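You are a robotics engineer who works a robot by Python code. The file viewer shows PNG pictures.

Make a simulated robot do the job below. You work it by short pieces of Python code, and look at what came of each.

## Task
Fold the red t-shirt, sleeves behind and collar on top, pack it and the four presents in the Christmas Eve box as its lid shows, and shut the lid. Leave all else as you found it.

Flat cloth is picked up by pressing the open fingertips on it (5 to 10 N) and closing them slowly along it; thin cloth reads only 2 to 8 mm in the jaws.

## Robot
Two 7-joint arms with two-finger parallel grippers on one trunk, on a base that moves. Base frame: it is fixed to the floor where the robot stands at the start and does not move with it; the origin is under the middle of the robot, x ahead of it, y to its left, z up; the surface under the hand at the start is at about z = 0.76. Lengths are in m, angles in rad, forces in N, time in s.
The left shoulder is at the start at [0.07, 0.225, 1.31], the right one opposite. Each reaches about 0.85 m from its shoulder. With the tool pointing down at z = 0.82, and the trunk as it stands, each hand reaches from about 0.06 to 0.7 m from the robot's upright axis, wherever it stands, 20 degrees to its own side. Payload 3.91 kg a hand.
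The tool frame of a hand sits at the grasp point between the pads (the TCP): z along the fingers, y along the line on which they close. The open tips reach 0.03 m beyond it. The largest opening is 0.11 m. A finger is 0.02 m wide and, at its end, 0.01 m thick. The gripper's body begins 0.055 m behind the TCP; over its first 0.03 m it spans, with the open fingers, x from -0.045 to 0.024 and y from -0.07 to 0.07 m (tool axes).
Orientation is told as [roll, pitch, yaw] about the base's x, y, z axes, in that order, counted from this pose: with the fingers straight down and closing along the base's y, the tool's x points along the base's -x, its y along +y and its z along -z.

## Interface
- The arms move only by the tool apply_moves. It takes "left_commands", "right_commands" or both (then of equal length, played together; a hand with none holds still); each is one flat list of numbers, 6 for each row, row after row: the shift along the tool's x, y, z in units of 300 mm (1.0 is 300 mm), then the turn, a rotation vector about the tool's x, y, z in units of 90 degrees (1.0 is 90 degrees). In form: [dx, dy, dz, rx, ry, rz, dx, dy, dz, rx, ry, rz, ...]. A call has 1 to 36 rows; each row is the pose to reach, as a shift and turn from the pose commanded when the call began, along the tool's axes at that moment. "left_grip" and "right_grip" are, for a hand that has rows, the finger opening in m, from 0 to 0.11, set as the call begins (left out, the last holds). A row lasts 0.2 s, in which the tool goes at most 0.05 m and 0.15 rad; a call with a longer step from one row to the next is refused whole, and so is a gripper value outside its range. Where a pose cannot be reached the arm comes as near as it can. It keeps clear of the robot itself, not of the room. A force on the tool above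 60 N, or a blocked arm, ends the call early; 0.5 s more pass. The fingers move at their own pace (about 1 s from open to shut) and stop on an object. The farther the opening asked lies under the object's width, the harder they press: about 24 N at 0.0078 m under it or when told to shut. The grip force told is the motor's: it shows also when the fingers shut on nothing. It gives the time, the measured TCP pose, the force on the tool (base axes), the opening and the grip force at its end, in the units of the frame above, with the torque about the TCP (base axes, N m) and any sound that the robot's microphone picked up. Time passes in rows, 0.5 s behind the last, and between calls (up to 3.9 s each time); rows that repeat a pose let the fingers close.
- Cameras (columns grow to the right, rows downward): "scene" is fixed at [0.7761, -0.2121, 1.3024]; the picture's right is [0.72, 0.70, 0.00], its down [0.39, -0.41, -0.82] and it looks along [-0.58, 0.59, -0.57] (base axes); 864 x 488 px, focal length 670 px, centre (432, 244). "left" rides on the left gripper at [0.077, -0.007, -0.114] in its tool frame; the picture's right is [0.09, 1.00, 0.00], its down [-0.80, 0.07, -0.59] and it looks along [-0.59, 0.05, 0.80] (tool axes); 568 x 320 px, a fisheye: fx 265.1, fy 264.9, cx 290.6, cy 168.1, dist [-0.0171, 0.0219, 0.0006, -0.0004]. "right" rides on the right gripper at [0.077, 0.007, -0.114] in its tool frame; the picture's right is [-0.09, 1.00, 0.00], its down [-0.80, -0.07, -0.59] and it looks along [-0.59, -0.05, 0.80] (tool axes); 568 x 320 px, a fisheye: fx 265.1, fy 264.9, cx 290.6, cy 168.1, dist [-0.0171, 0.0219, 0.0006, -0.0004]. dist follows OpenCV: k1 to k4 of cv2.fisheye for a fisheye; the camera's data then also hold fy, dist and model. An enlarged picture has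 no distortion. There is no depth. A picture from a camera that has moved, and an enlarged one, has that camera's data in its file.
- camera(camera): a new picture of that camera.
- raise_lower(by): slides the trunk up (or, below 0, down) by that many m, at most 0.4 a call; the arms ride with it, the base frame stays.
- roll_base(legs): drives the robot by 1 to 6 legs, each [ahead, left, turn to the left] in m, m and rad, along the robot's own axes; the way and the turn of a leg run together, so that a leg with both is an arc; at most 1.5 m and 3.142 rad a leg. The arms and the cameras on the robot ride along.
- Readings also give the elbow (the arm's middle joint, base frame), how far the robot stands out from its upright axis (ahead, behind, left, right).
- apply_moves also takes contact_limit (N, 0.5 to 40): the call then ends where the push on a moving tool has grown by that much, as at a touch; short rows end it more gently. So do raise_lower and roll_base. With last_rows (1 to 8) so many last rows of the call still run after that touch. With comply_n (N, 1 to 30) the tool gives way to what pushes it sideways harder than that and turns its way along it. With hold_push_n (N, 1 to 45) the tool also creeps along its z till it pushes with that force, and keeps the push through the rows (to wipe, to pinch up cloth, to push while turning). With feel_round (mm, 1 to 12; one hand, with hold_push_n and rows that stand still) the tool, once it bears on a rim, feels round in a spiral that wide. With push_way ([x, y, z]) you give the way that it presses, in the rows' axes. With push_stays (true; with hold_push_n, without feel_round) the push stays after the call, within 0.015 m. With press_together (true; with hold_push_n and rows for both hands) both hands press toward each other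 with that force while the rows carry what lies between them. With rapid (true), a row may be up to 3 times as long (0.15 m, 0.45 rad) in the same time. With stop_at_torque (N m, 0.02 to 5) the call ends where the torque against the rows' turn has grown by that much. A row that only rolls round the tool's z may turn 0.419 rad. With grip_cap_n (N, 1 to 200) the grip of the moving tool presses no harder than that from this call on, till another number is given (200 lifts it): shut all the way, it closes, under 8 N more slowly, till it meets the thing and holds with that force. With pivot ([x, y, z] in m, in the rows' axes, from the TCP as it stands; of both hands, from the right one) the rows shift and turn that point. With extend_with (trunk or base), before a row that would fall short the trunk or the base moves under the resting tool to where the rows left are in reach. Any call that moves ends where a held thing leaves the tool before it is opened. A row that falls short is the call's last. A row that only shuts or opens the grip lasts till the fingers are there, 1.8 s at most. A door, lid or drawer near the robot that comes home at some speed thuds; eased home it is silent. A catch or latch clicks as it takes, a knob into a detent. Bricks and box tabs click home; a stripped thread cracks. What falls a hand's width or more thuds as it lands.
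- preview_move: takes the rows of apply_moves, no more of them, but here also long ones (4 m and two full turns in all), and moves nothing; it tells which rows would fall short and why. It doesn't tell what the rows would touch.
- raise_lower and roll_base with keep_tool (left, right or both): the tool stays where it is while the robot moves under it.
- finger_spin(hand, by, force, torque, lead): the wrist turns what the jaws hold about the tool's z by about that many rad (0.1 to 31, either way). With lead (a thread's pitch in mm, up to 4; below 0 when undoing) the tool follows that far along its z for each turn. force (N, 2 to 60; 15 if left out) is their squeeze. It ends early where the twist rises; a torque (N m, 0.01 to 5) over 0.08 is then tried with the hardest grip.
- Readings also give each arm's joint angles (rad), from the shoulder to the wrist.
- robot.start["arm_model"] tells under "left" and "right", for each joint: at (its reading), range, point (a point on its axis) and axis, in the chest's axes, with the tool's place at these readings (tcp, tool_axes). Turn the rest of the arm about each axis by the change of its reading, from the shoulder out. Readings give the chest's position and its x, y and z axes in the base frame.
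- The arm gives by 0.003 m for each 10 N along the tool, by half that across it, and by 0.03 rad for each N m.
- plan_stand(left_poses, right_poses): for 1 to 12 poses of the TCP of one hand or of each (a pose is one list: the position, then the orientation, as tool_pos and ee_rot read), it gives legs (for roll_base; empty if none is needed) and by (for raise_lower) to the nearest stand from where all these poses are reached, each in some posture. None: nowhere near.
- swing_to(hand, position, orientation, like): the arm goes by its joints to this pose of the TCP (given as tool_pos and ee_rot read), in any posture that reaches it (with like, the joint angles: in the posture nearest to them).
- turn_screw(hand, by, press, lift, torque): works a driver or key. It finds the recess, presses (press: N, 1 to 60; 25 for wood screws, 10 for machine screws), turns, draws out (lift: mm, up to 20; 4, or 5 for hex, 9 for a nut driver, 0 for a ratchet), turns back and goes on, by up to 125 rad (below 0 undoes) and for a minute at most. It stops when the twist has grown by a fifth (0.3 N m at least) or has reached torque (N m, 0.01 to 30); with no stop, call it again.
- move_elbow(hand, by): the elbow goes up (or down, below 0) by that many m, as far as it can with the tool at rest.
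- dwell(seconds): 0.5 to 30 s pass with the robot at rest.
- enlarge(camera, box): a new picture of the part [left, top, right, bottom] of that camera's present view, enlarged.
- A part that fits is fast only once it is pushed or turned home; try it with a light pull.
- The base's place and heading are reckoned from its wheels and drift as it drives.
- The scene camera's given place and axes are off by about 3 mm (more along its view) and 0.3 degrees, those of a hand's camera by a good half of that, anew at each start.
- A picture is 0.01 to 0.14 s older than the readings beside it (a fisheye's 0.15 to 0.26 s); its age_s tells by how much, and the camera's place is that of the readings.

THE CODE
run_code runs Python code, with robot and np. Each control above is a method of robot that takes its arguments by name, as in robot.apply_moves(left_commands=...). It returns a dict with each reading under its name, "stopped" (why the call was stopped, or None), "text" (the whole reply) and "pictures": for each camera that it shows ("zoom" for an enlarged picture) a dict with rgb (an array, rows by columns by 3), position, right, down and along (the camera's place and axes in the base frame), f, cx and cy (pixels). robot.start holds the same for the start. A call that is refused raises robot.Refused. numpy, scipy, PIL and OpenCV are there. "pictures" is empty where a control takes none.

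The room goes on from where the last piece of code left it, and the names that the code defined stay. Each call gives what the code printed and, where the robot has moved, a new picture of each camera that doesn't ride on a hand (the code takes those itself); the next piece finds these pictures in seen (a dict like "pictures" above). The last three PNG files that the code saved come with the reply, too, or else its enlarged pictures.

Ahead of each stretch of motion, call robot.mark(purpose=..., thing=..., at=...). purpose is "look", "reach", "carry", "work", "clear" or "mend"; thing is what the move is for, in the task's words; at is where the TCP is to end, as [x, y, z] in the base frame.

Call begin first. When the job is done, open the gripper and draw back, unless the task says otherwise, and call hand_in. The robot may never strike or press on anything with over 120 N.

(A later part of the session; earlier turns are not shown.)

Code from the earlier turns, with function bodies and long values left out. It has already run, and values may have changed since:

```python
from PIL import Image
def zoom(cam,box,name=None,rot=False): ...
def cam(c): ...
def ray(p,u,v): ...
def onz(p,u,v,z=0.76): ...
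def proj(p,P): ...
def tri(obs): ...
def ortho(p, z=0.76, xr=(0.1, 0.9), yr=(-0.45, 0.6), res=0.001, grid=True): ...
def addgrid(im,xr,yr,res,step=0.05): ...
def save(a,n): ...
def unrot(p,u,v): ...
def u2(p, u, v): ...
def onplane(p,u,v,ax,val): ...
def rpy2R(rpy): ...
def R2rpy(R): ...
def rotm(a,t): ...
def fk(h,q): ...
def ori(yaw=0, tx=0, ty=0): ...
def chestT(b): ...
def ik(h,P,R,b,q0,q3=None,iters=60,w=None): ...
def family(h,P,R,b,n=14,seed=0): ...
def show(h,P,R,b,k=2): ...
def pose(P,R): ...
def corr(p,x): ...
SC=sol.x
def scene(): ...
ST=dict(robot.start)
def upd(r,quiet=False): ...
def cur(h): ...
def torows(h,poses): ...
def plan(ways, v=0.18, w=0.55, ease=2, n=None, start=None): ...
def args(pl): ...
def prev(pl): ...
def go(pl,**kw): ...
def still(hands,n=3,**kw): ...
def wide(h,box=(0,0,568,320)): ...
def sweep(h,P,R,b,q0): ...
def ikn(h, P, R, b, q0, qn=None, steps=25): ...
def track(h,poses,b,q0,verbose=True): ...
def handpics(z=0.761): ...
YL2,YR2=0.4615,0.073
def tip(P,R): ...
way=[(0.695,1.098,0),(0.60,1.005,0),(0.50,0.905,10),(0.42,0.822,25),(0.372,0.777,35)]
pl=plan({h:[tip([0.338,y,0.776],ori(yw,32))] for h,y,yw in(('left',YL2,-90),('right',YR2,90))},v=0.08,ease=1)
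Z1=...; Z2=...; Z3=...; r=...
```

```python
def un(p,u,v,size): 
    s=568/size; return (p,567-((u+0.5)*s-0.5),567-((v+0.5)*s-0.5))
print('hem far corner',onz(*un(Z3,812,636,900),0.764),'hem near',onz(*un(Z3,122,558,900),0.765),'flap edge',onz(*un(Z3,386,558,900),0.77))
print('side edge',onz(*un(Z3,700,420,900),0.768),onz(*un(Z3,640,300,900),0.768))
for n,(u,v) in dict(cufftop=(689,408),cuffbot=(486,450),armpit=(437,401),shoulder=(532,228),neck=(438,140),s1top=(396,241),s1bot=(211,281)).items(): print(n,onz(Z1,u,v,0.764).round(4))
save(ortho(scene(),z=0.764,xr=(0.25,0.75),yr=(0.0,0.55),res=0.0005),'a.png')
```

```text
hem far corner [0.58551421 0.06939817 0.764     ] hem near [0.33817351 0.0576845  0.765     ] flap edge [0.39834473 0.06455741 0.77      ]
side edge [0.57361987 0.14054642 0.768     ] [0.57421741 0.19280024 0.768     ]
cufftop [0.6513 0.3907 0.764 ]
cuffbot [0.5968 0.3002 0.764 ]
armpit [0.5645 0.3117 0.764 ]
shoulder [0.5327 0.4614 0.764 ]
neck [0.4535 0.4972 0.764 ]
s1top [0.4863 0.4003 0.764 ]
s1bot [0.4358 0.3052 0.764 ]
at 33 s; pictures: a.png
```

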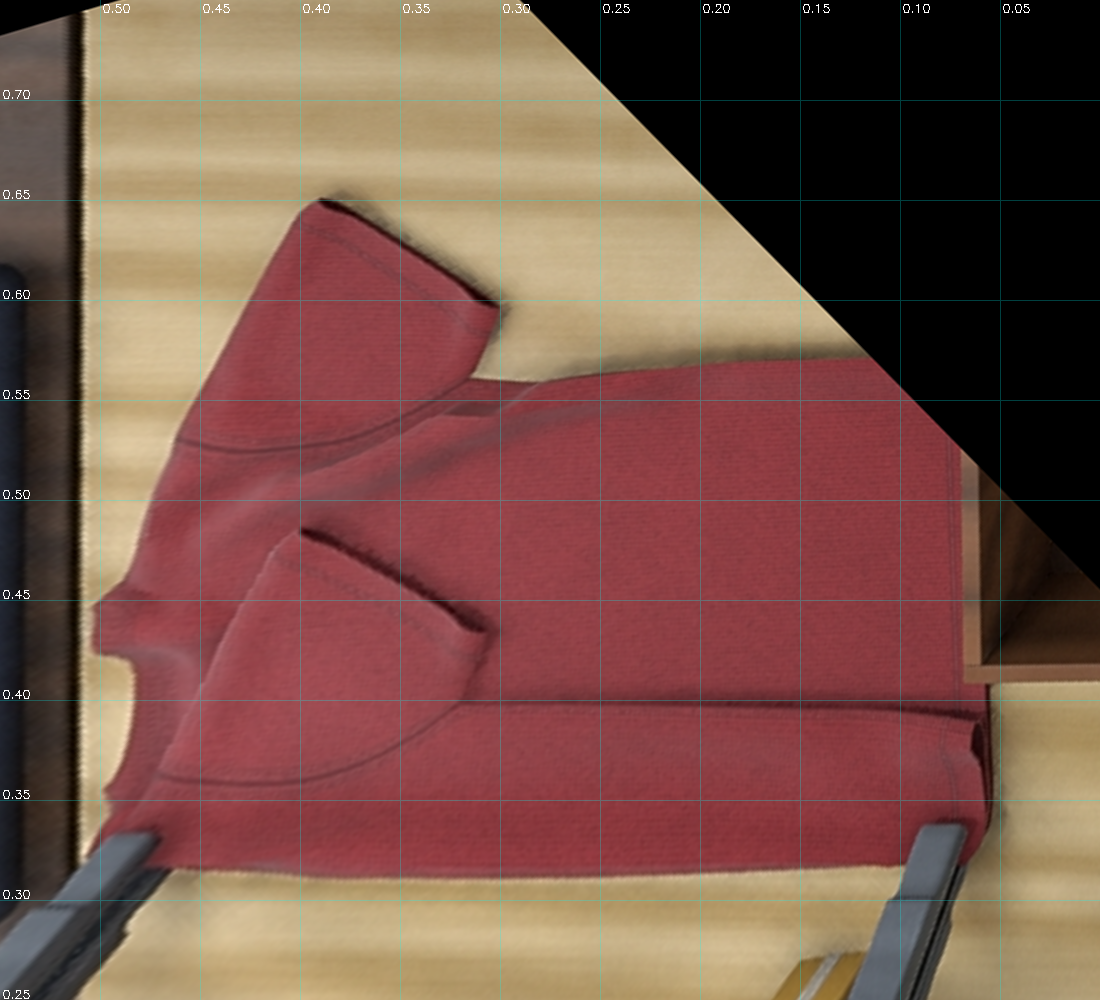

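```python
robot.mark(purpose='clear',thing='red t-shirt',at=[0.31,0.073,0.85])
r=still(['left','right'],n=1,left_grip=0.03,right_grip=0.03)
GL=np.array([0.610,0.382]);GR=np.array([0.548,0.086])
ways={'left':[tip([0.325,YL2,0.805],ori(-90,25)),([0.37,0.445,0.885],ori(-90,10)),([0.55,0.395,0.865],ori(-90)),([GL[0],GL[1],0.808],ori(-90))],
'right':[tip([0.325,YR2,0.805],ori(90,25)),([0.37,0.078,0.885],ori(90,10)),([0.51,0.084,0.865],ori(90)),([GR[0],GR[1],0.808],ori(90))]}
pl=plan(ways,v=0.18)
r=prev(pl)
if 'every row' in r['text'] and min(ST['left_opening'],ST['right_opening'])>0.02:
    robot.mark(purpose='reach',thing='red t-shirt',at=[0.548,0.086,0.794])
    r=go(pl,left_grip=0.042,right_grip=0.042)
    H=handpics()
    save(ortho(scene(),z=0.764,xr=(0.25,0.75),yr=(0.0,0.55),res=0.0005),'c.png')
```

```text
t 33.7 stopped None
  left [0.3217, 0.4618, 0.8011] [0.56, 0.003, -1.571] F [0.8, 2.1, -0.8] open 0.0299 0.0 
      q [0.567, 1.431, -2.203, 2.065, 0.738, -0.531, -0.328] elb [0.201, 0.64, 1.256]
  right [0.3234, 0.0727, 0.8013] [-0.56, 0.002, 1.576] F [0.7, -1.4, 0.2] open 0.0302 0.1 
      q [1.127, -0.33, -2.562, 1.866, -1.466, -1.023, 2.632] elb [0.425, 0.002, 1.176]
  >> left joints allow a turn about the tool's z of: [2.618, -3.316]
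  >> right joints allow a turn about the tool's z of: [0.349, -5.585]
preview rows 14 : right hand would fall short: row 3, 4, 5, 6, 7, 8 (row 3: the arm would meet the robot's body; short by 0.014 m and 0.052 rad; another posture of the arm reaches the last pose; with extend_with the robot looks for a place from which the rows are in reach)
at 34 s; pictures: scene
```

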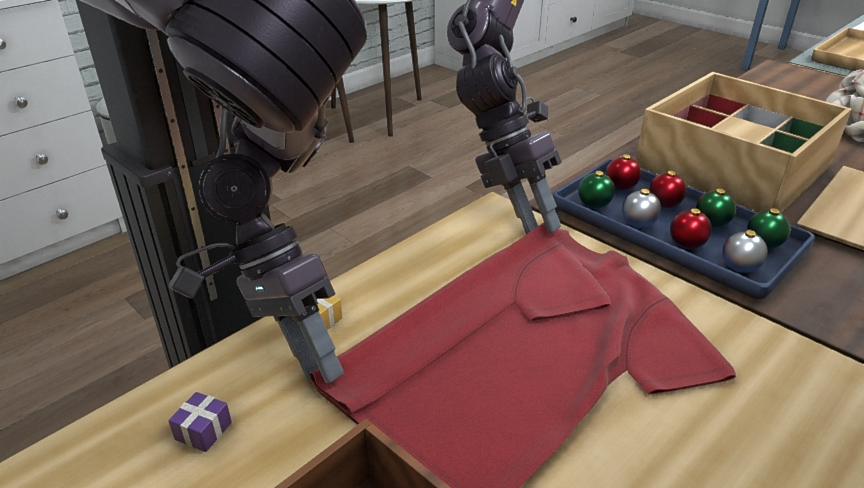

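```python
for (x1,z1,t1,x2,z2,t2) in [(0.325,0.797,18,0.36,0.865,0),(0.327,0.795,12,0.37,0.86,0),(0.33,0.80,10,0.38,0.86,0)]:
    ways={'left':[tip([x1,YL2,z1],ori(-90,t1)),([x2,0.45,z2],ori(-90,t2)),([0.55,0.395,0.855],ori(-90)),([GL[0],GL[1],0.808],ori(-90))],
    'right':[tip([x1,YR2,z1],ori(90,t1)),([x2,0.076,z2],ori(90,t2)),([0.51,0.084,0.855],ori(90)),([GR[0],GR[1],0.808],ori(90))]}
    pl=plan(ways,v=0.18)
    r=prev(pl)
    if 'every row' in r['text']: break
if 'every row' in r['text']:
    robot.mark(purpose='reach',thing='red t-shirt',at=[0.548,0.086,0.794])
    r=go(pl,left_grip=0.042,right_grip=0.042)
    H=handpics()
    save(ortho(scene(),z=0.764,xr=(0.25,0.75),yr=(0.0,0.55),res=0.0005),'c.png')
```

```text
preview rows 15 : every row is in reach
t 37.3 stopped None
  left [0.6097, 0.3809, 0.8076] [-0.004, -0.005, -1.573] F [0.4, -0.1, -2.7] open 0.0421 0.0 
      q [1.1, 0.712, -1.621, 1.257, -1.11, -0.22, 0.499] elb [0.393, 0.526, 1.201]
  right [0.5479, 0.0857, 0.8077] [0.0, -0.004, 1.569] F [2.4, -1.0, 0.4] open 0.0421 0.0 
      q [1.4, 0.141, -2.182, 1.382, -0.913, -0.059, 1.274] elb [0.471, -0.131, 1.248]
  >> left joints allow a turn about the tool's z of: [3.84, -2.793]
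  >> right joints allow a turn about the tool's z of: [4.887, -4.538]
at 37 s; pictures: scene, a.png, b.png, c.png
```

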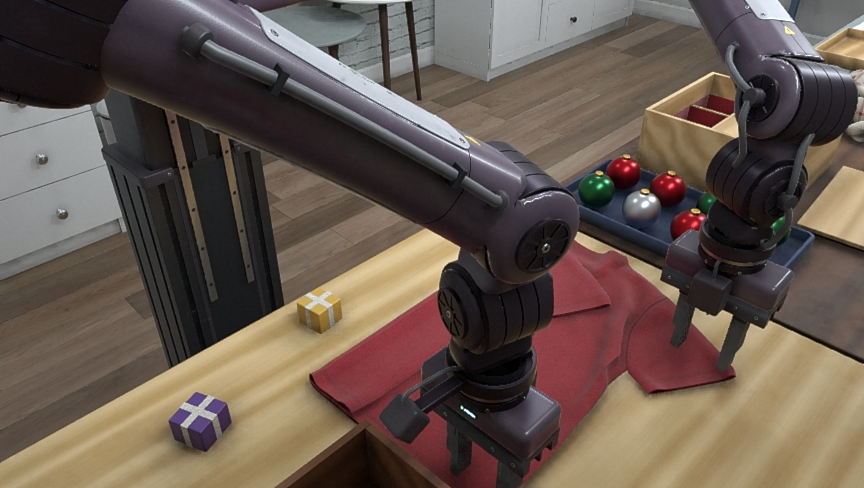

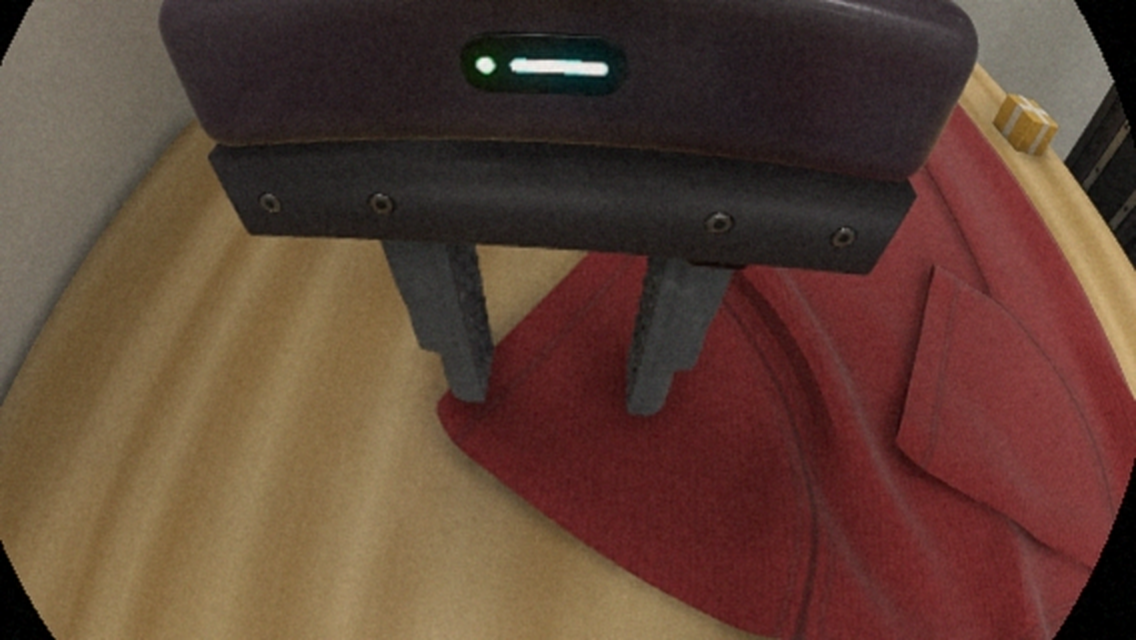

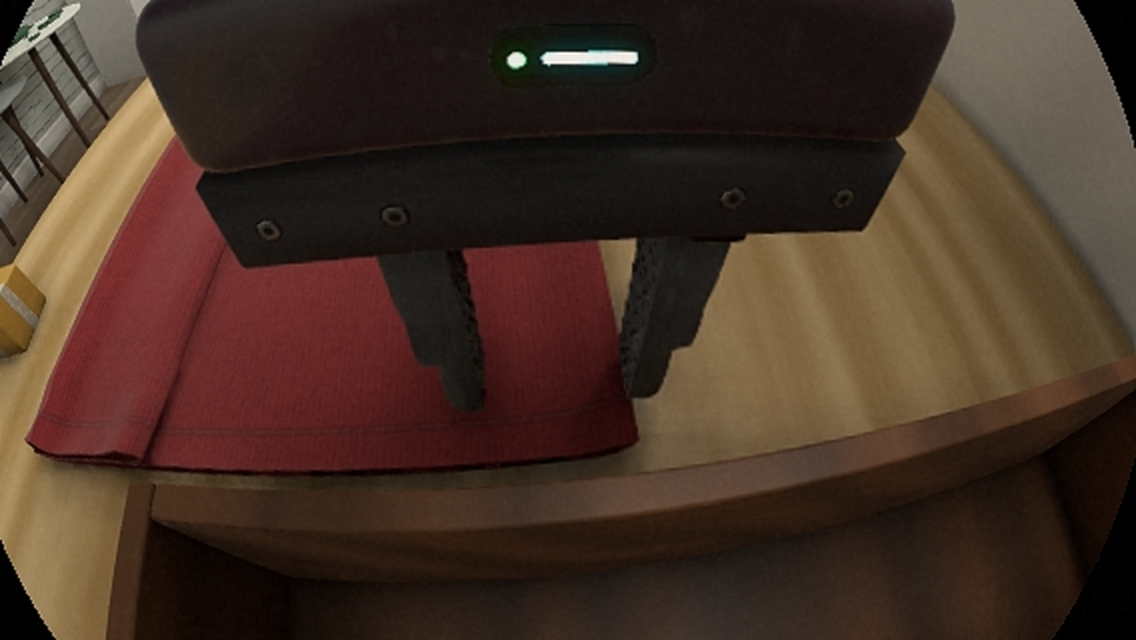

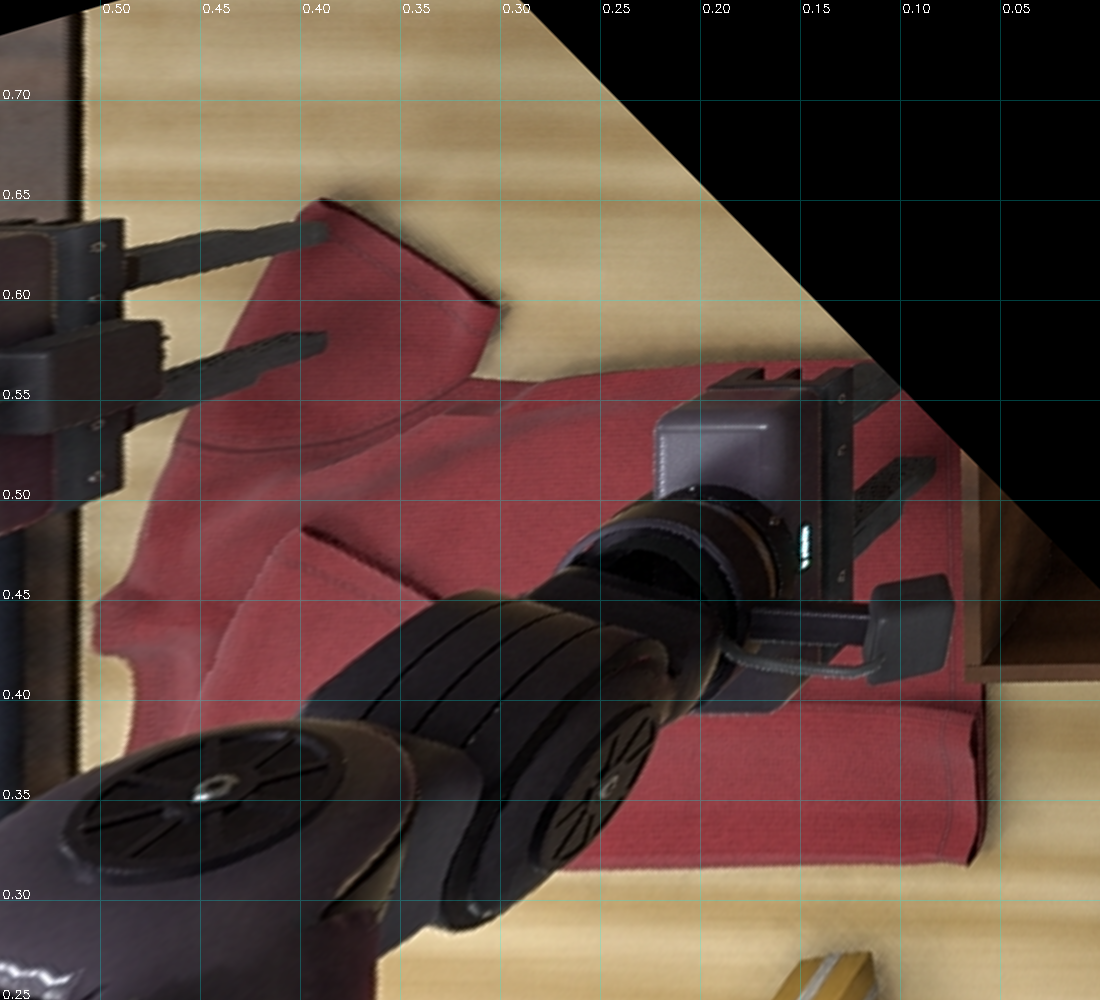

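```python
def hp(h,u,v,z=0.764): return onz(H[h],567-(u-0.5)/2,319-(v-0.5)/2,z).round(4)
c1=hp('right',638,440,0.766);e1=hp('right',620,340,0.766); print(c1,e1,hp('right',500,467),'near',hp('right',28,440,0.768),hp('right',142,460,0.768))
print('cuff top',hp('left',437,405))
GR=np.array([e1[0]-0.033,0.084]); print(GR)
def press(tg,N=8,n_still=3):
    pl={}
    for h,(P,R) in tg.items():
        p0,_=cur(h); P=np.array(P,float)
        mid=P*0.8+p0*0.2; mid[2]=(P[2]+p0[2])/2
        pl[h]=[(mid,R)]+[(P,R)]*(1+n_still)
    return go(pl,hold_push_n=N)
r=press({'left':([GL[0],GL[1],0.7945],ori(-90)),'right':([GR[0],GR[1],0.7955],ori(90))})
if min(ST['left_force'][2],ST['right_force'][2])>4:
    r=still(['left','right'],n=6,left_grip=0.0,right_grip=0.0,hold_push_n=8,grip_cap_n=24)
H=handpics()
```

```text
[0.5725 0.0674 0.766 ] [0.5725 0.1053 0.766 ] [0.5286 0.0631 0.764 ] near [0.3142 0.0679 0.768 ] [0.3925 0.0634 0.768 ]
cuff top [0.6479 0.388  0.764 ]
[0.5395 0.084 ]
t 38.6 stopped None
  left [0.6105, 0.3819, 0.7923] [0.003, 0.0, -1.573] F [-0.4, 1.8, 9.5] open 0.0421 0.0 
      q [1.075, 0.682, -1.63, 1.196, -1.073, -0.22, 0.469] elb [0.395, 0.519, 1.193]
  right [0.5392, 0.0845, 0.7931] [-0.003, -0.005, 1.569] F [3.2, 0.5, 10.8] open 0.0421 0.6 
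      q [1.363, 0.136, -2.192, 1.365, -0.892, -0.082, 1.265] elb [0.469, -0.13, 1.238]
  >> left joints allow a turn about the tool's z of: [3.84, -5.76]
  >> right joints allow a turn about the tool's z of: [4.712, -4.538]
t 45.0 stopped None
  left [0.6111, 0.3815, 0.7923] [0.005, 0.0, -1.571] F [-1.2, 1.1, 9.2] open 0.004 3.2 
      q [1.073, 0.684, -1.627, 1.199, -1.073, -0.225, 0.473] elb [0.395, 0.519, 1.193]
  right [0.5394, 0.0849, 0.7932] [0.0, 0.004, 1.569] F [4.0, 1.6, 6.2] open 0.005 3.6 
      q [1.361, 0.131, -2.187, 1.358, -0.904, -0.08, 1.265] elb [0.469, -0.128, 1.237]
  >> left joints allow a turn about the tool's z of: [3.84, -5.76]
  >> right joints allow a turn about the tool's z of: [4.712, -4.538]
at 45 s; pictures: scene, a.png, b.png
```

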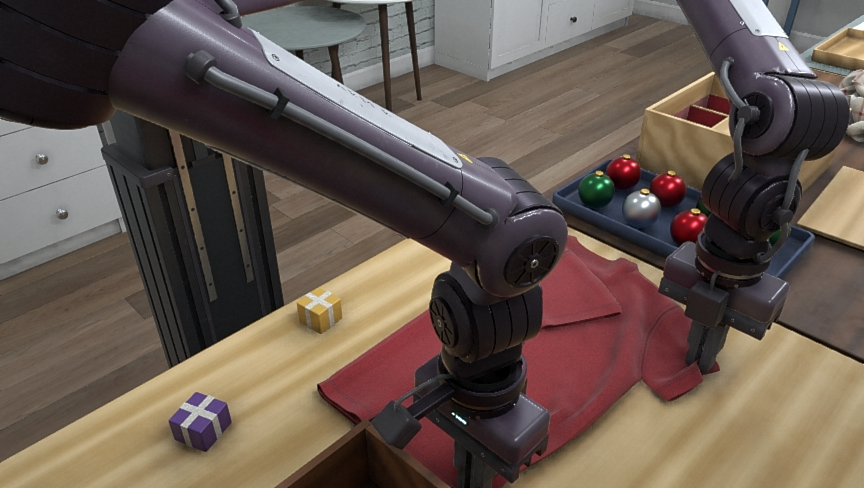

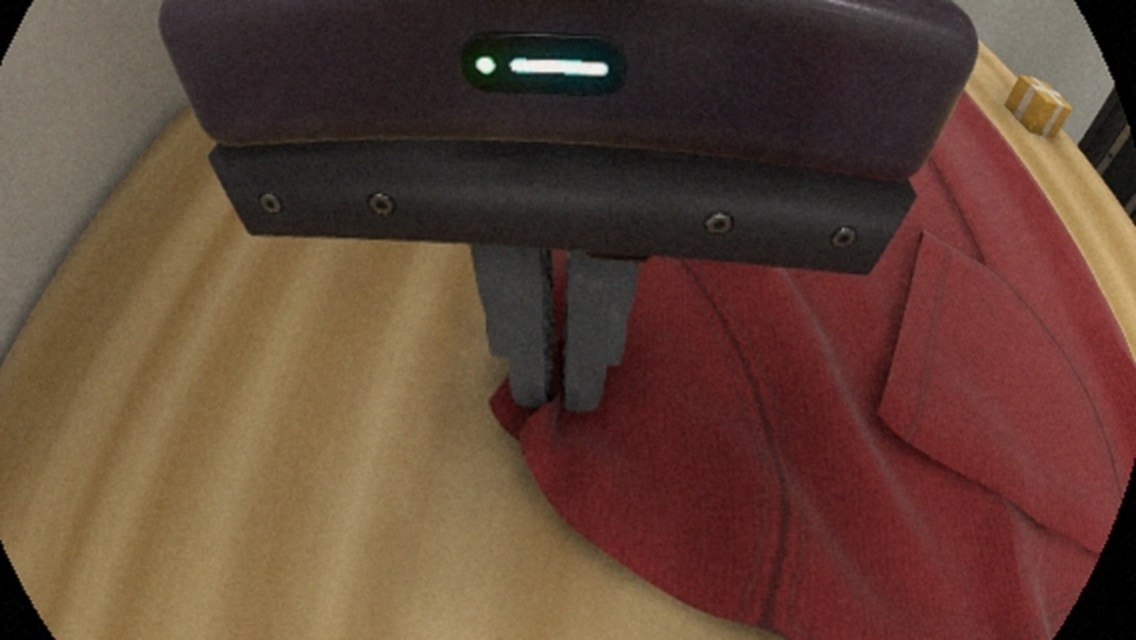

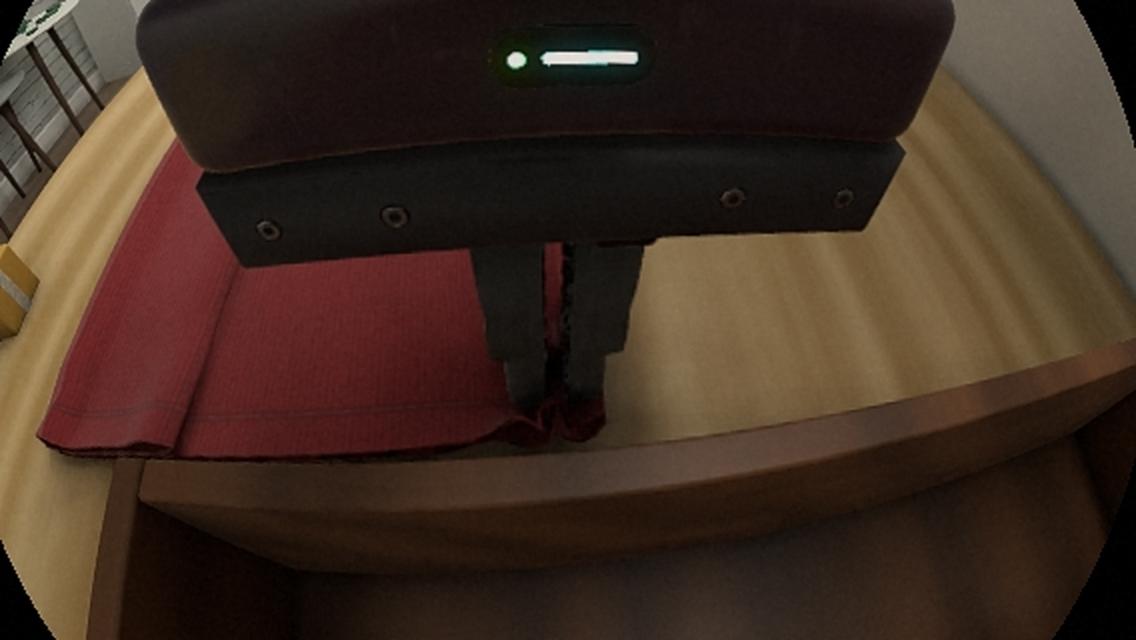

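```python
def virt(b,P,R):
    # pose that, with the robot as it stands, equals (P,R) with the robot at b=(x,y,heading deg,dz)
    x,y,hd=ST['robot x, y, heading']; dz0=ST['chest position'][2]-1.31
    Rn=rotm([0,0,1],hd)@rotm([0,0,1],-np.radians(b[2]))
    return Rn@(np.asarray(P,float)-[b[0],b[1],b[3]])+[x,y,dz0],Rn@R
def vprev(b,seq,pre=None):
    pl={h:([(cur(h)[0]+[0,0,0.1],cur(h)[1])] if pre is None else pre[h])+[virt(b,P,R) for P,R in seq[h]] for h in seq}
    return robot.preview_move(**args(pl))['text']
import itertools
def op3(xn,near,V,lean,yn,yf):
    far='left' if near=='right' else 'right'
    ks=[(0.09,0.85,0),(0.09,0.763,0),(0.16,0.90,0),(0.28,0.95,lean*0.4),(0.39,0.86,lean*0.8),(0.46,0.79,lean)]
    return {near:[tip([xn+0.025,y,z],ori(yn,V,l)) for y,z,l in ks],far:[tip([xn+0.155,y,z],ori(yf,-V,l)) for y,z,l in ks]}
for near,yn,yf in (('right',0,-179),('left',0,179)):
  for b in [(0.11,0.12,0,-0.08),(0.11,0.12,15,-0.08),(0.08,0.14,25,-0.08)]:
    for xn in (0.36,0.42):
        t=vprev(b,op3(xn,near,8,30,yn,yf))
        print(near,b,xn,':',t[:330].replace('with extend_with the robot looks for a place from which the rows are in reach',''))
```

```text
right (0.11, 0.12, 0, -0.08) 0.36 : right hand would fall short: row 2, 3, 4, 5, 6, 7 (row 2: joint 5, 7 at its end (1 is at the shoulder); short by 0.036 m and 0.314 rad; no clear posture reaches the last pose from here; it does with the base 0.071 m ahead and 0.071 to the left; it does with the tool turned by [0.192, 0.14, 0.122] rad about the base axes; with ex
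right (0.11, 0.12, 0, -0.08) 0.42 : right hand would fall short: row 2, 3, 4, 5, 6, 7 (row 2: joint 5, 7 at its end (1 is at the shoulder); short by 0.016 m and 0.192 rad; no clear posture reaches the last pose from here; it does with the base 0.071 m ahead and 0.071 to the left; it does with the tool turned by [0.192, 0.14, 0.122] rad about the base axes; with ex
right (0.11, 0.12, 15, -0.08) 0.36 : right hand would fall short: row 2, 3, 4, 5, 6, 7 (row 2: joint 5, 7 at its end (1 is at the shoulder); short by 0.053 m and 0.471 rad; another posture of the arm reaches the last pose; )
right (0.11, 0.12, 15, -0.08) 0.42 : left hand would fall short: row 2, 3, 4 (row 2: the arm would meet the robot's body; short by 0.022 m and 0.087 rad; another posture of the arm reaches the last pose; )
right hand would fall short: row 2, 3, 4, 5, 6, 7 (row 2: joint 5, 7 at its end (1 i
right (0.08, 0.14, 25, -0.08) 0.36 : left hand would fall short: row 2, 3, 4, 5 (row 2: the arm would meet the robot's body; short by 0.086 m and 0.332 rad; the last pose is in reach with the trunk moved by -0.1 m; )
right hand would fall short: row 2, 3, 4, 5, 6, 7 (row 2: joint 5, 7 at i
right (0.08, 0.14, 25, -0.08) 0.42 : left hand would fall short: row 2, 3, 4, 5, 6, 7 (row 2: the arm would meet the robot's body; short by 0.123 m and 0.471 rad; another posture of the arm reaches the last pose; )
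right hand would fall short: row 2, 3, 4, 5, 6 (row 2: joint 5, 7 at its en
left (0.11, 0.12, 0, -0.08) 0.36 : left hand would fall short: row 2, 3, 4, 5, 6, 7 (row 2: joint 5, 7 at its end (1 is at the shoulder); short by 0.073 m and 0.297 rad; another posture of the arm reaches the last pose; )
right hand would fall short: row 6, 7 (row 6: the arm would meet t
left (0.11, 0.12, 0, -0.08) 0.42 : left hand would fall short: row 2, 3, 4, 5, 6, 7 (row 2: joint 5, 7 at its end (1 is at the shoulder); short by 0.044 m and 0.192 rad; another posture of the arm reaches the last pose; )
right hand would fall short: row 6, 7 (row 6: the arm would meet t
left (0.11, 0.12, 15, -0.08) 0.36 : left hand would fall short: row 2, 3, 4, 5, 6, 7 (row 2: joint 5, 7 at its end (1 is at the shoulder); short by 0.063 m and 0.175 rad; another posture of the arm reaches the last pose; )
left (0.11, 0.12, 15, -0.08) 0.42 : left hand would fall short: row 2, 4, 5, 6 (row 2: joint 5, 7 at its end (1 is at the shoulder); short by 0.025 m and 0.07 rad; another posture of the arm reaches the last pose; )
left (0.08, 0.14, 25, -0.08) 0.36 : left hand would fall short: row 2, 3, 4, 5, 6 (row 2: joint 5, 7 at its end (1 is at the shoulder); short by 0.024 m and 0.052 rad; another posture of the arm reaches the last pose; )
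left (0.08, 0.14, 25, -0.08) 0.42 : left hand would fall short: row 2, 3 (row 2: the arm would meet the robot's body; short by 0.011 m and 0.017 rad; another posture of the arm reaches the last pose; )
at 45 s; pictures: scene
```

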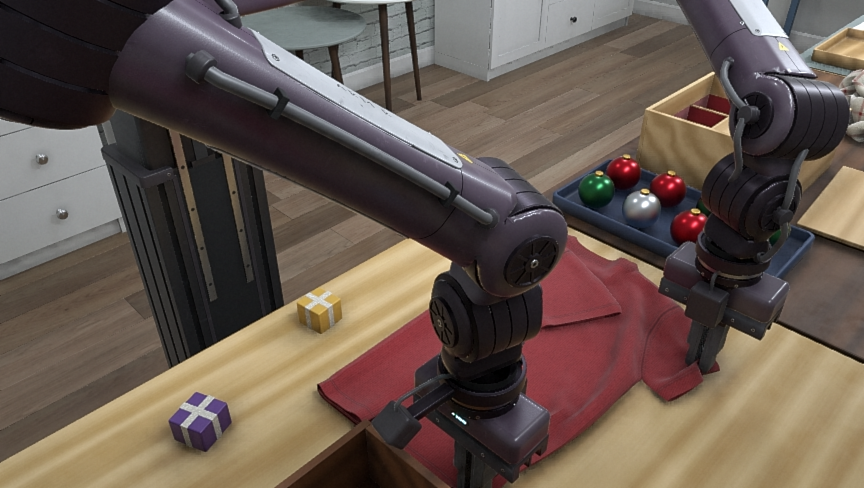

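```python
import re
def short(t):
    if 'every row' in t: return 'OK'
    return ' | '.join(re.sub(r';.*?short by','; by',l.replace(' hand would fall short','')).split(' rad')[0] for l in t.split('\n'))
for xn in (0.40,0.44):
  for b in [(0.11,0.12,20,-0.08),(0.11,0.12,25,-0.08),(0.11,0.12,30,-0.08),(0.11,0.12,25,-0.14),(0.11,0.12,25,0),(0.07,0.12,22,-0.12),(0.11,0.08,28,-0.12)]:
    print(xn,b,short(vprev(b,op3(xn,'left',8,30,0,179))))
```

```text
0.4 (0.11, 0.12, 20, -0.08) left: row 2, 4, 5, 6 (row 2: joint 5, 7 at its end (1 is at the shoulder); by 0.028 m and 0.07
0.4 (0.11, 0.12, 25, -0.08) left: row 2, 4, 5, 6 (row 2: joint 5, 7 at its end (1 is at the shoulder); by 0.011 m and 0.035
0.4 (0.11, 0.12, 30, -0.08) left: row 2, 3 (row 2: the arm would meet the robot's body; by 0.012 m and 0.017
0.4 (0.11, 0.12, 25, -0.14) left: row 2, 3, 4, 5, 6 (row 2: joint 5, 7 at its end (1 is at the shoulder); by 0.038 m and 0.087
0.4 (0.11, 0.12, 25, 0) OK
0.4 (0.07, 0.12, 22, -0.12) left: row 2, 4, 5 (row 2: joint 5, 7 at its end (1 is at the shoulder); by 0.004 m and 0.017
0.4 (0.11, 0.08, 28, -0.12) left: row 2, 4 (row 2: joint 5, 7 at its end (1 is at the shoulder); by 0.011 m and 0.035
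0.44 (0.11, 0.12, 20, -0.08) left: row 5 (row 5: joint 5, 7 at its end (1 is at the shoulder); by 0.113 m and 0.209
0.44 (0.11, 0.12, 25, -0.08) OK
0.44 (0.11, 0.12, 30, -0.08) left: row 2, 3, 4 (row 2: the arm would meet the robot's body; by 0.022 m and 0.052
0.44 (0.11, 0.12, 25, -0.14) OK
0.44 (0.11, 0.12, 25, 0) left: row 3 (row 3: the arm would meet the robot's body; by 0.033 m and 0.0
0.44 (0.07, 0.12, 22, -0.12) OK
0.44 (0.11, 0.08, 28, -0.12) OK
at 45 s; pictures: scene
```

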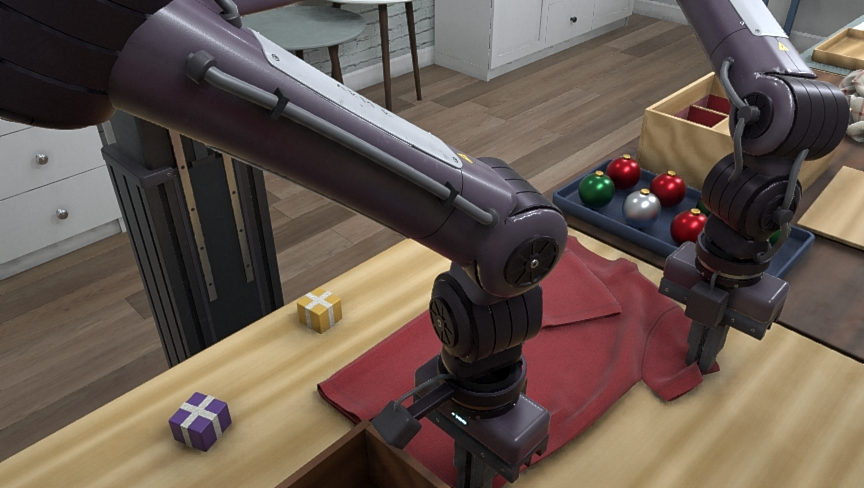

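```python
robot.mark(purpose='work',thing='red t-shirt',at=[0.628,0.085,0.806])
pl=plan({'left':[([0.635,0.382,0.803],ori(-90)),([0.712,0.381,0.808],ori(-90))],'right':[([0.56,0.085,0.803],ori(90)),([0.628,0.085,0.806],ori(90))]},v=0.11)
r=prev(pl)
if 'every row' in r['text']:
    r=go(pl,left_grip=0.0,right_grip=0.0,grip_cap_n=200)
    H=handpics()
    save(ortho(scene(),z=0.764,xr=(0.3,0.8),yr=(0.0,0.55),res=0.0005),'c.png')
```

```text
preview rows 7 : every row is in reach
t 46.9 stopped None
  left [0.7137, 0.3816, 0.8028] [-0.002, -0.002, -1.573] F [-0.3, -0.7, 0.7] open 0.004 2.1 
      q [1.168, 0.255, -1.682, 0.403, -1.126, 0.035, 0.182] elb [0.45, 0.401, 1.193]
  right [0.6278, 0.0852, 0.8033] [-0.002, 0.0, 1.578] F [1.2, 0.2, -0.5] open 0.0047 2.8 
      q [1.356, 0.019, -2.18, 0.995, -0.932, 0.124, 1.075] elb [0.469, -0.095, 1.235]
  >> left joints allow a turn about the tool's z of: [3.84, -6.283]
  >> right joints allow a turn about the tool's z of: [4.014, -4.363]
at 47 s; pictures: scene, a.png, b.png, c.png
```

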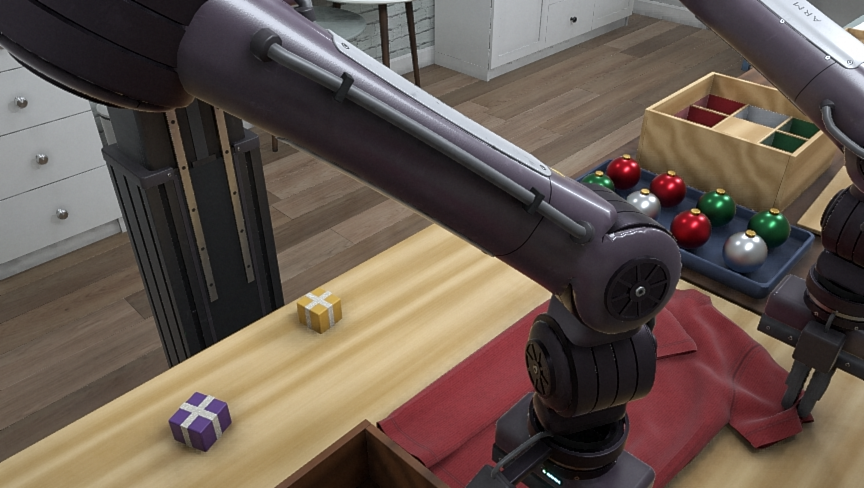

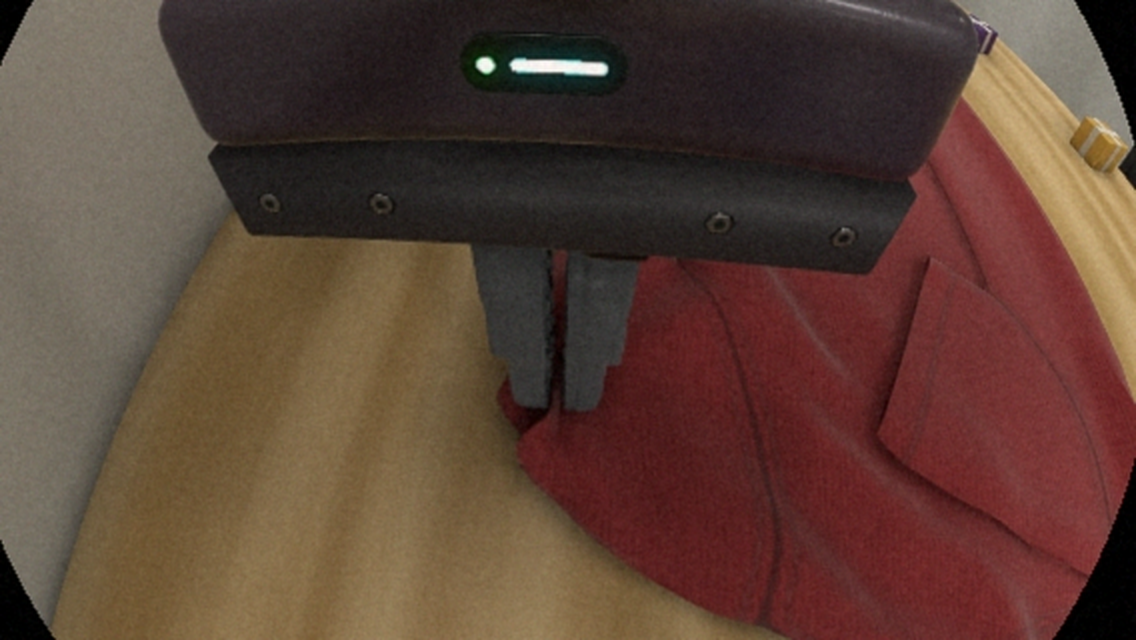

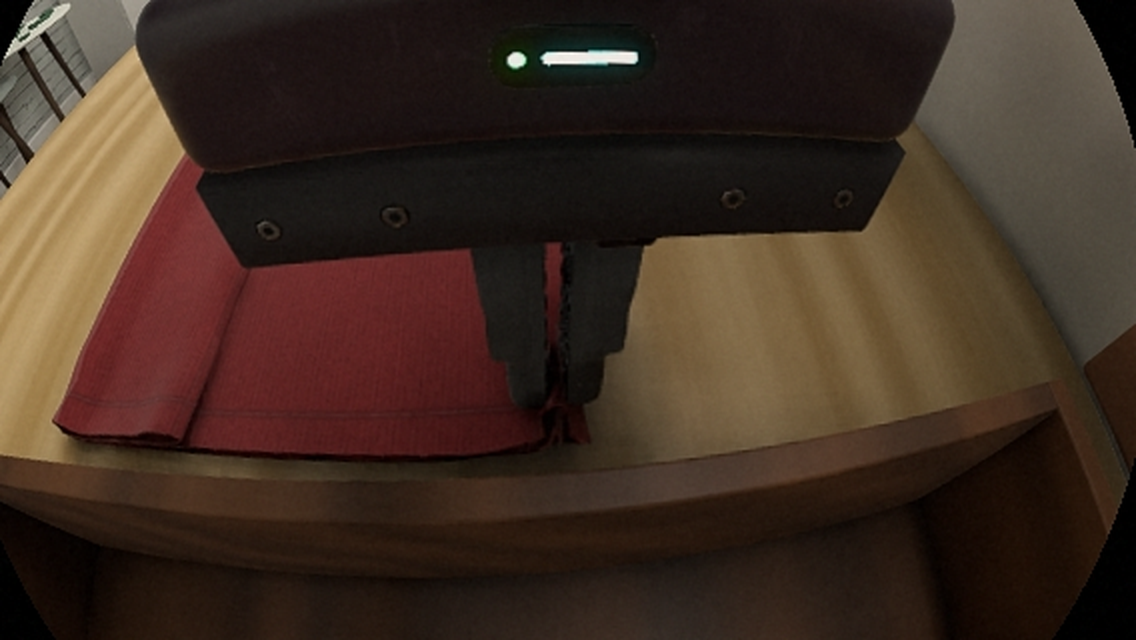

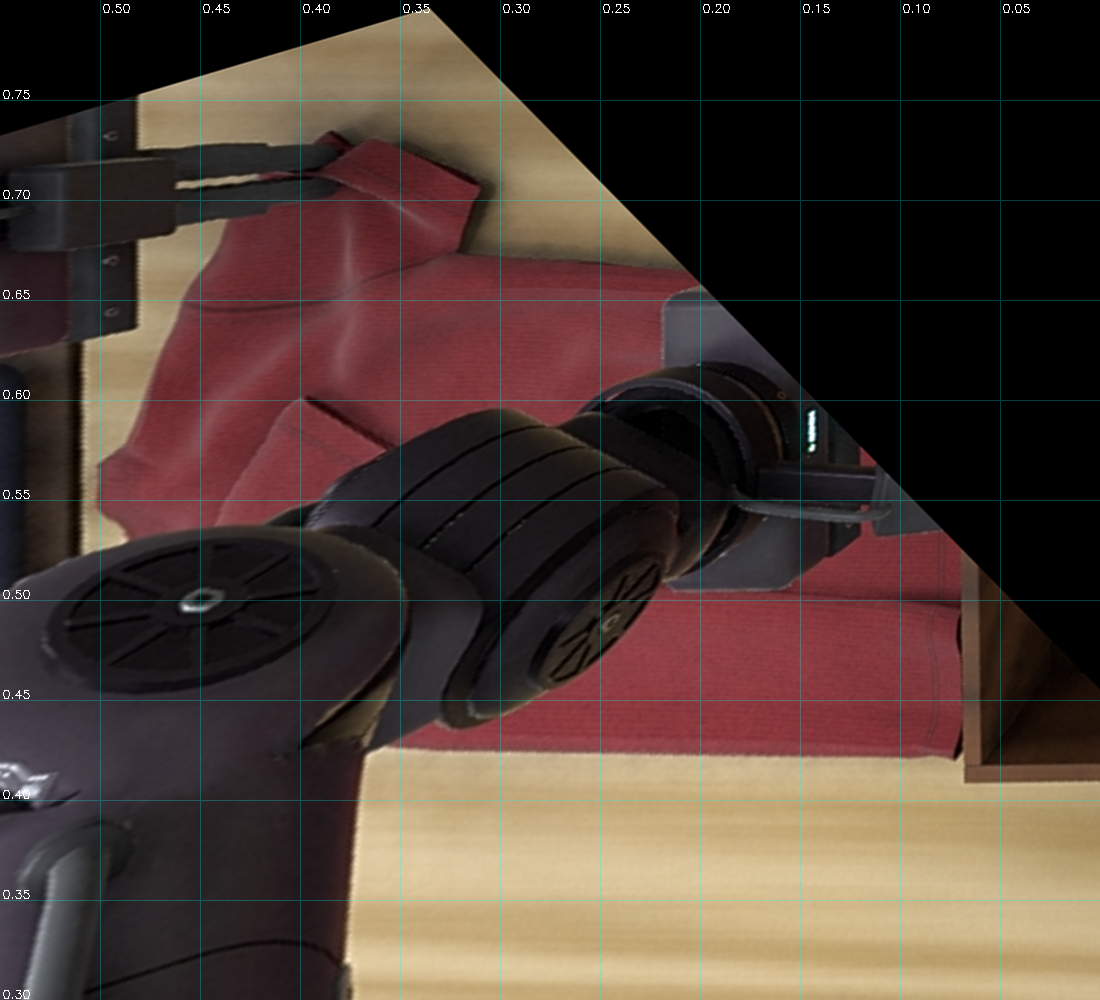

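```python
robot.mark(purpose='work',thing='red t-shirt',at=[0.553,0.085,0.807])
wl=[(0.688,0.833,3),(0.607,0.868,14),(0.543,0.836,26),(0.503,0.788,36)]
wr=[(0.621,0.800,3),(0.600,0.815,14),(0.581,0.800,26),(0.572,0.783,36)]
pl=plan({'left':[tip([x,0.383,z],ori(-90,t)) for x,z,t in wl],'right':[tip([x,0.085,z],ori(90,t)) for x,z,t in wr]},v=0.12)
r=prev(pl)
if 'every row' in r['text']:
    r=go(pl)
    H=handpics()
    save(ortho(scene(),z=0.766,xr=(0.3,0.8),yr=(0.0,0.55),res=0.0005),'c.png')
```

```text
preview rows 15 : every row is in reach
t 50.7 stopped None
  left [0.4824, 0.3824, 0.8138] [0.625, 0.003, -1.571] F [-0.8, 1.5, -1.2] open 0.004 2.5 
      q [0.775, 1.204, -1.925, 2.004, 0.262, -0.791, -0.059] elb [0.263, 0.619, 1.216]
  right [0.5543, 0.0847, 0.8074] [-0.623, 0.0, 1.569] F [2.4, -2.3, 0.0] open 0.0043 3.0 
      q [1.306, 0.194, -2.255, 1.627, -0.693, -0.913, 1.321] elb [0.462, -0.148, 1.22]
  >> left joints allow a turn about the tool's z of: [3.142, -3.316]
  >> right joints allow a turn about the tool's z of: [4.712, -4.712]
at 51 s; pictures: scene, a.png, b.png, c.png
```

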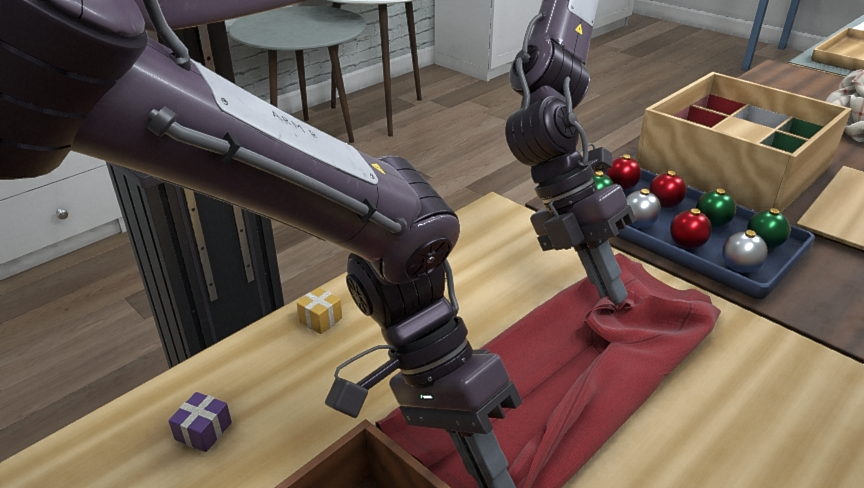

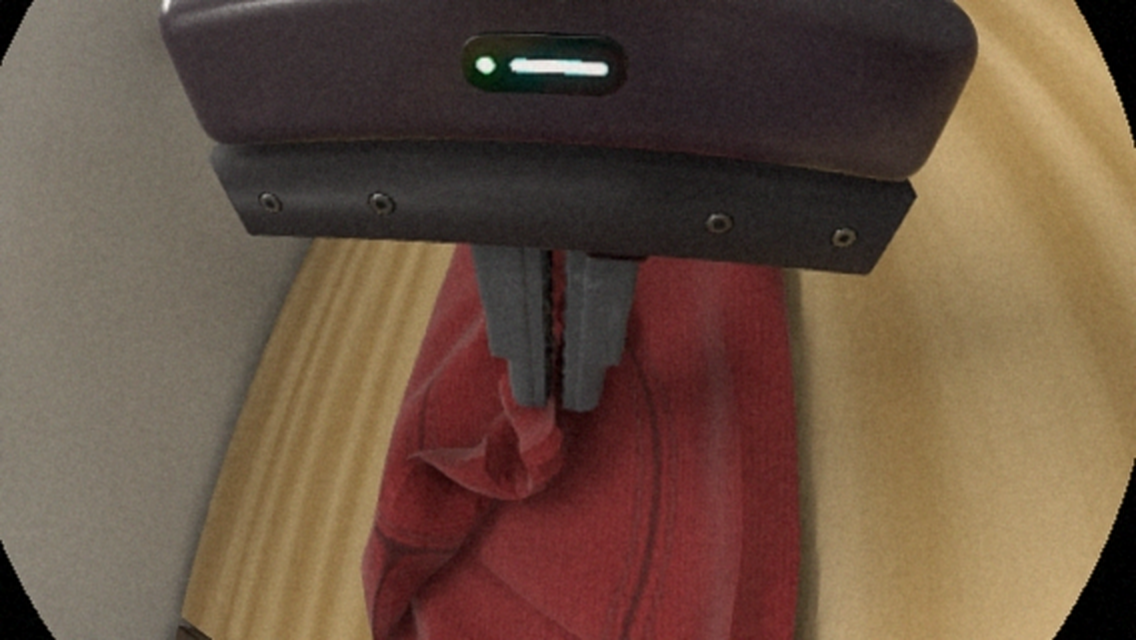

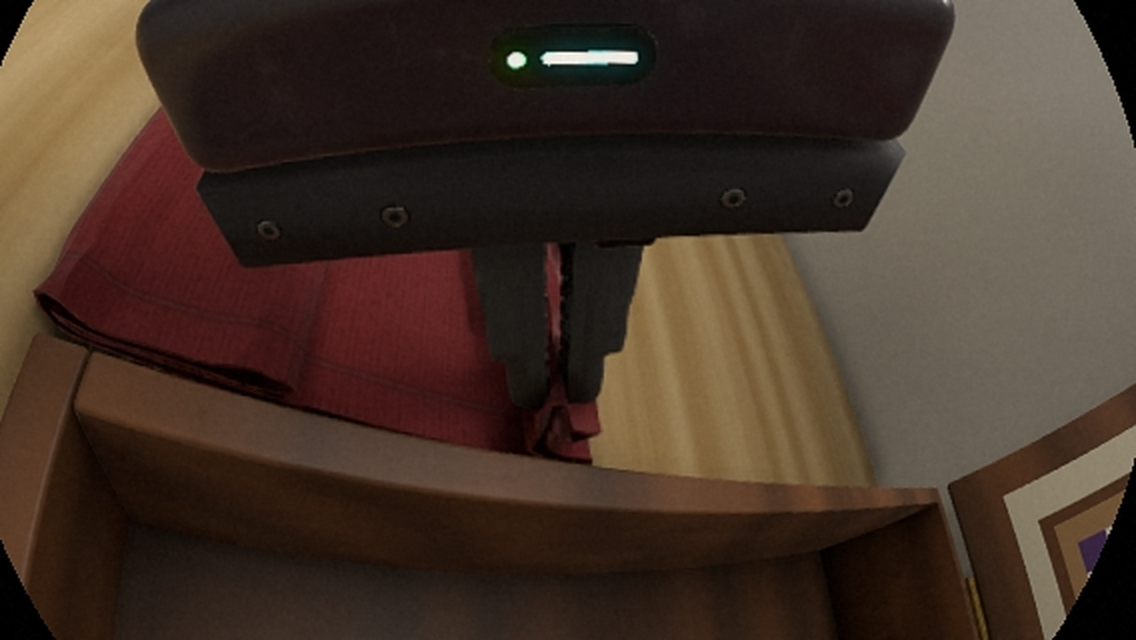

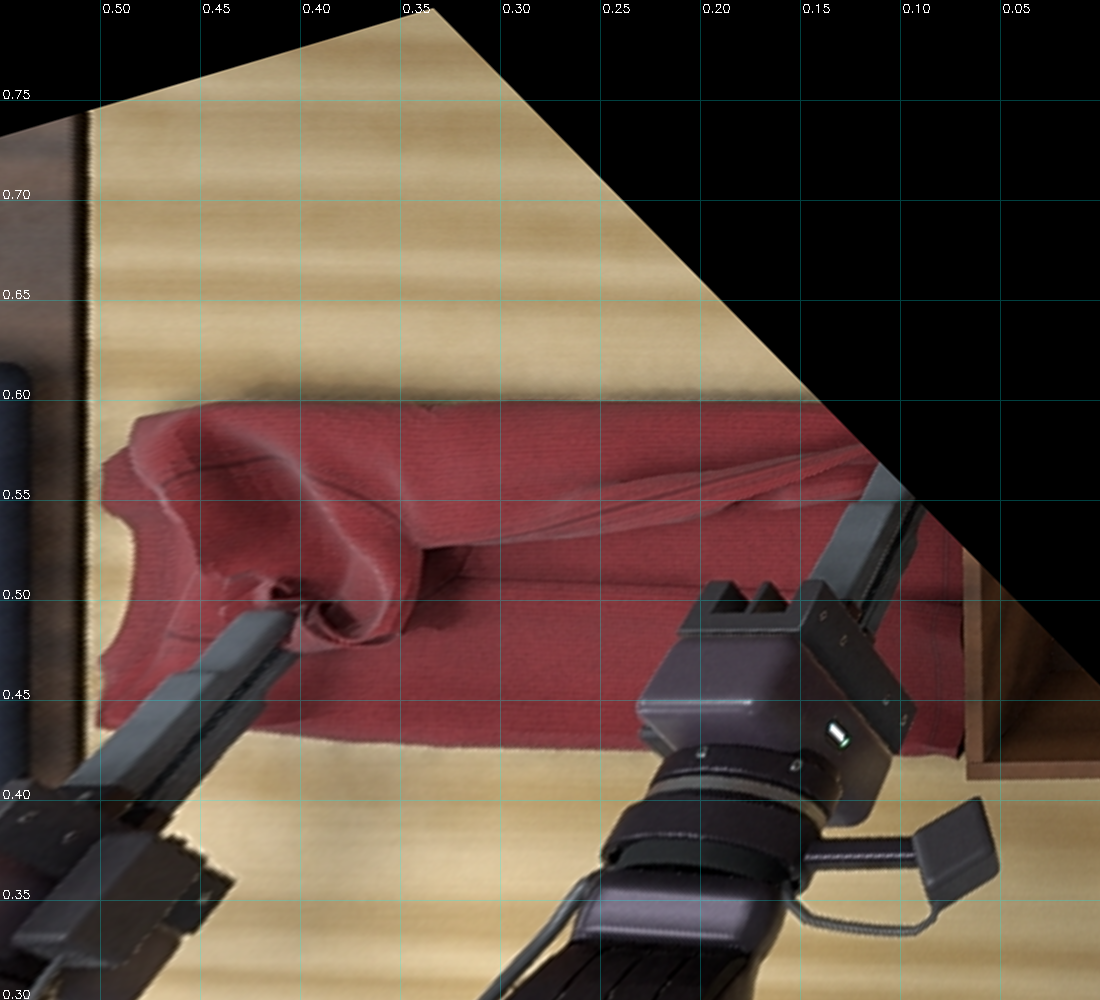

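```python
Z1=corr(zoom('scene',[500,240,740,440],'a.png'),SC)
Z2=zoom('left',[250,0,410,150]); Image.fromarray(Z2['rgb']).rotate(180).resize((900,900),Image.LANCZOS).save('b.png')
Z3=zoom('right',[240,70,340,160]); Image.fromarray(Z3['rgb']).rotate(180).resize((900,900),Image.LANCZOS).save('c.png')
```

```text
at 51 s; pictures: a.png, b.png, c.png
```

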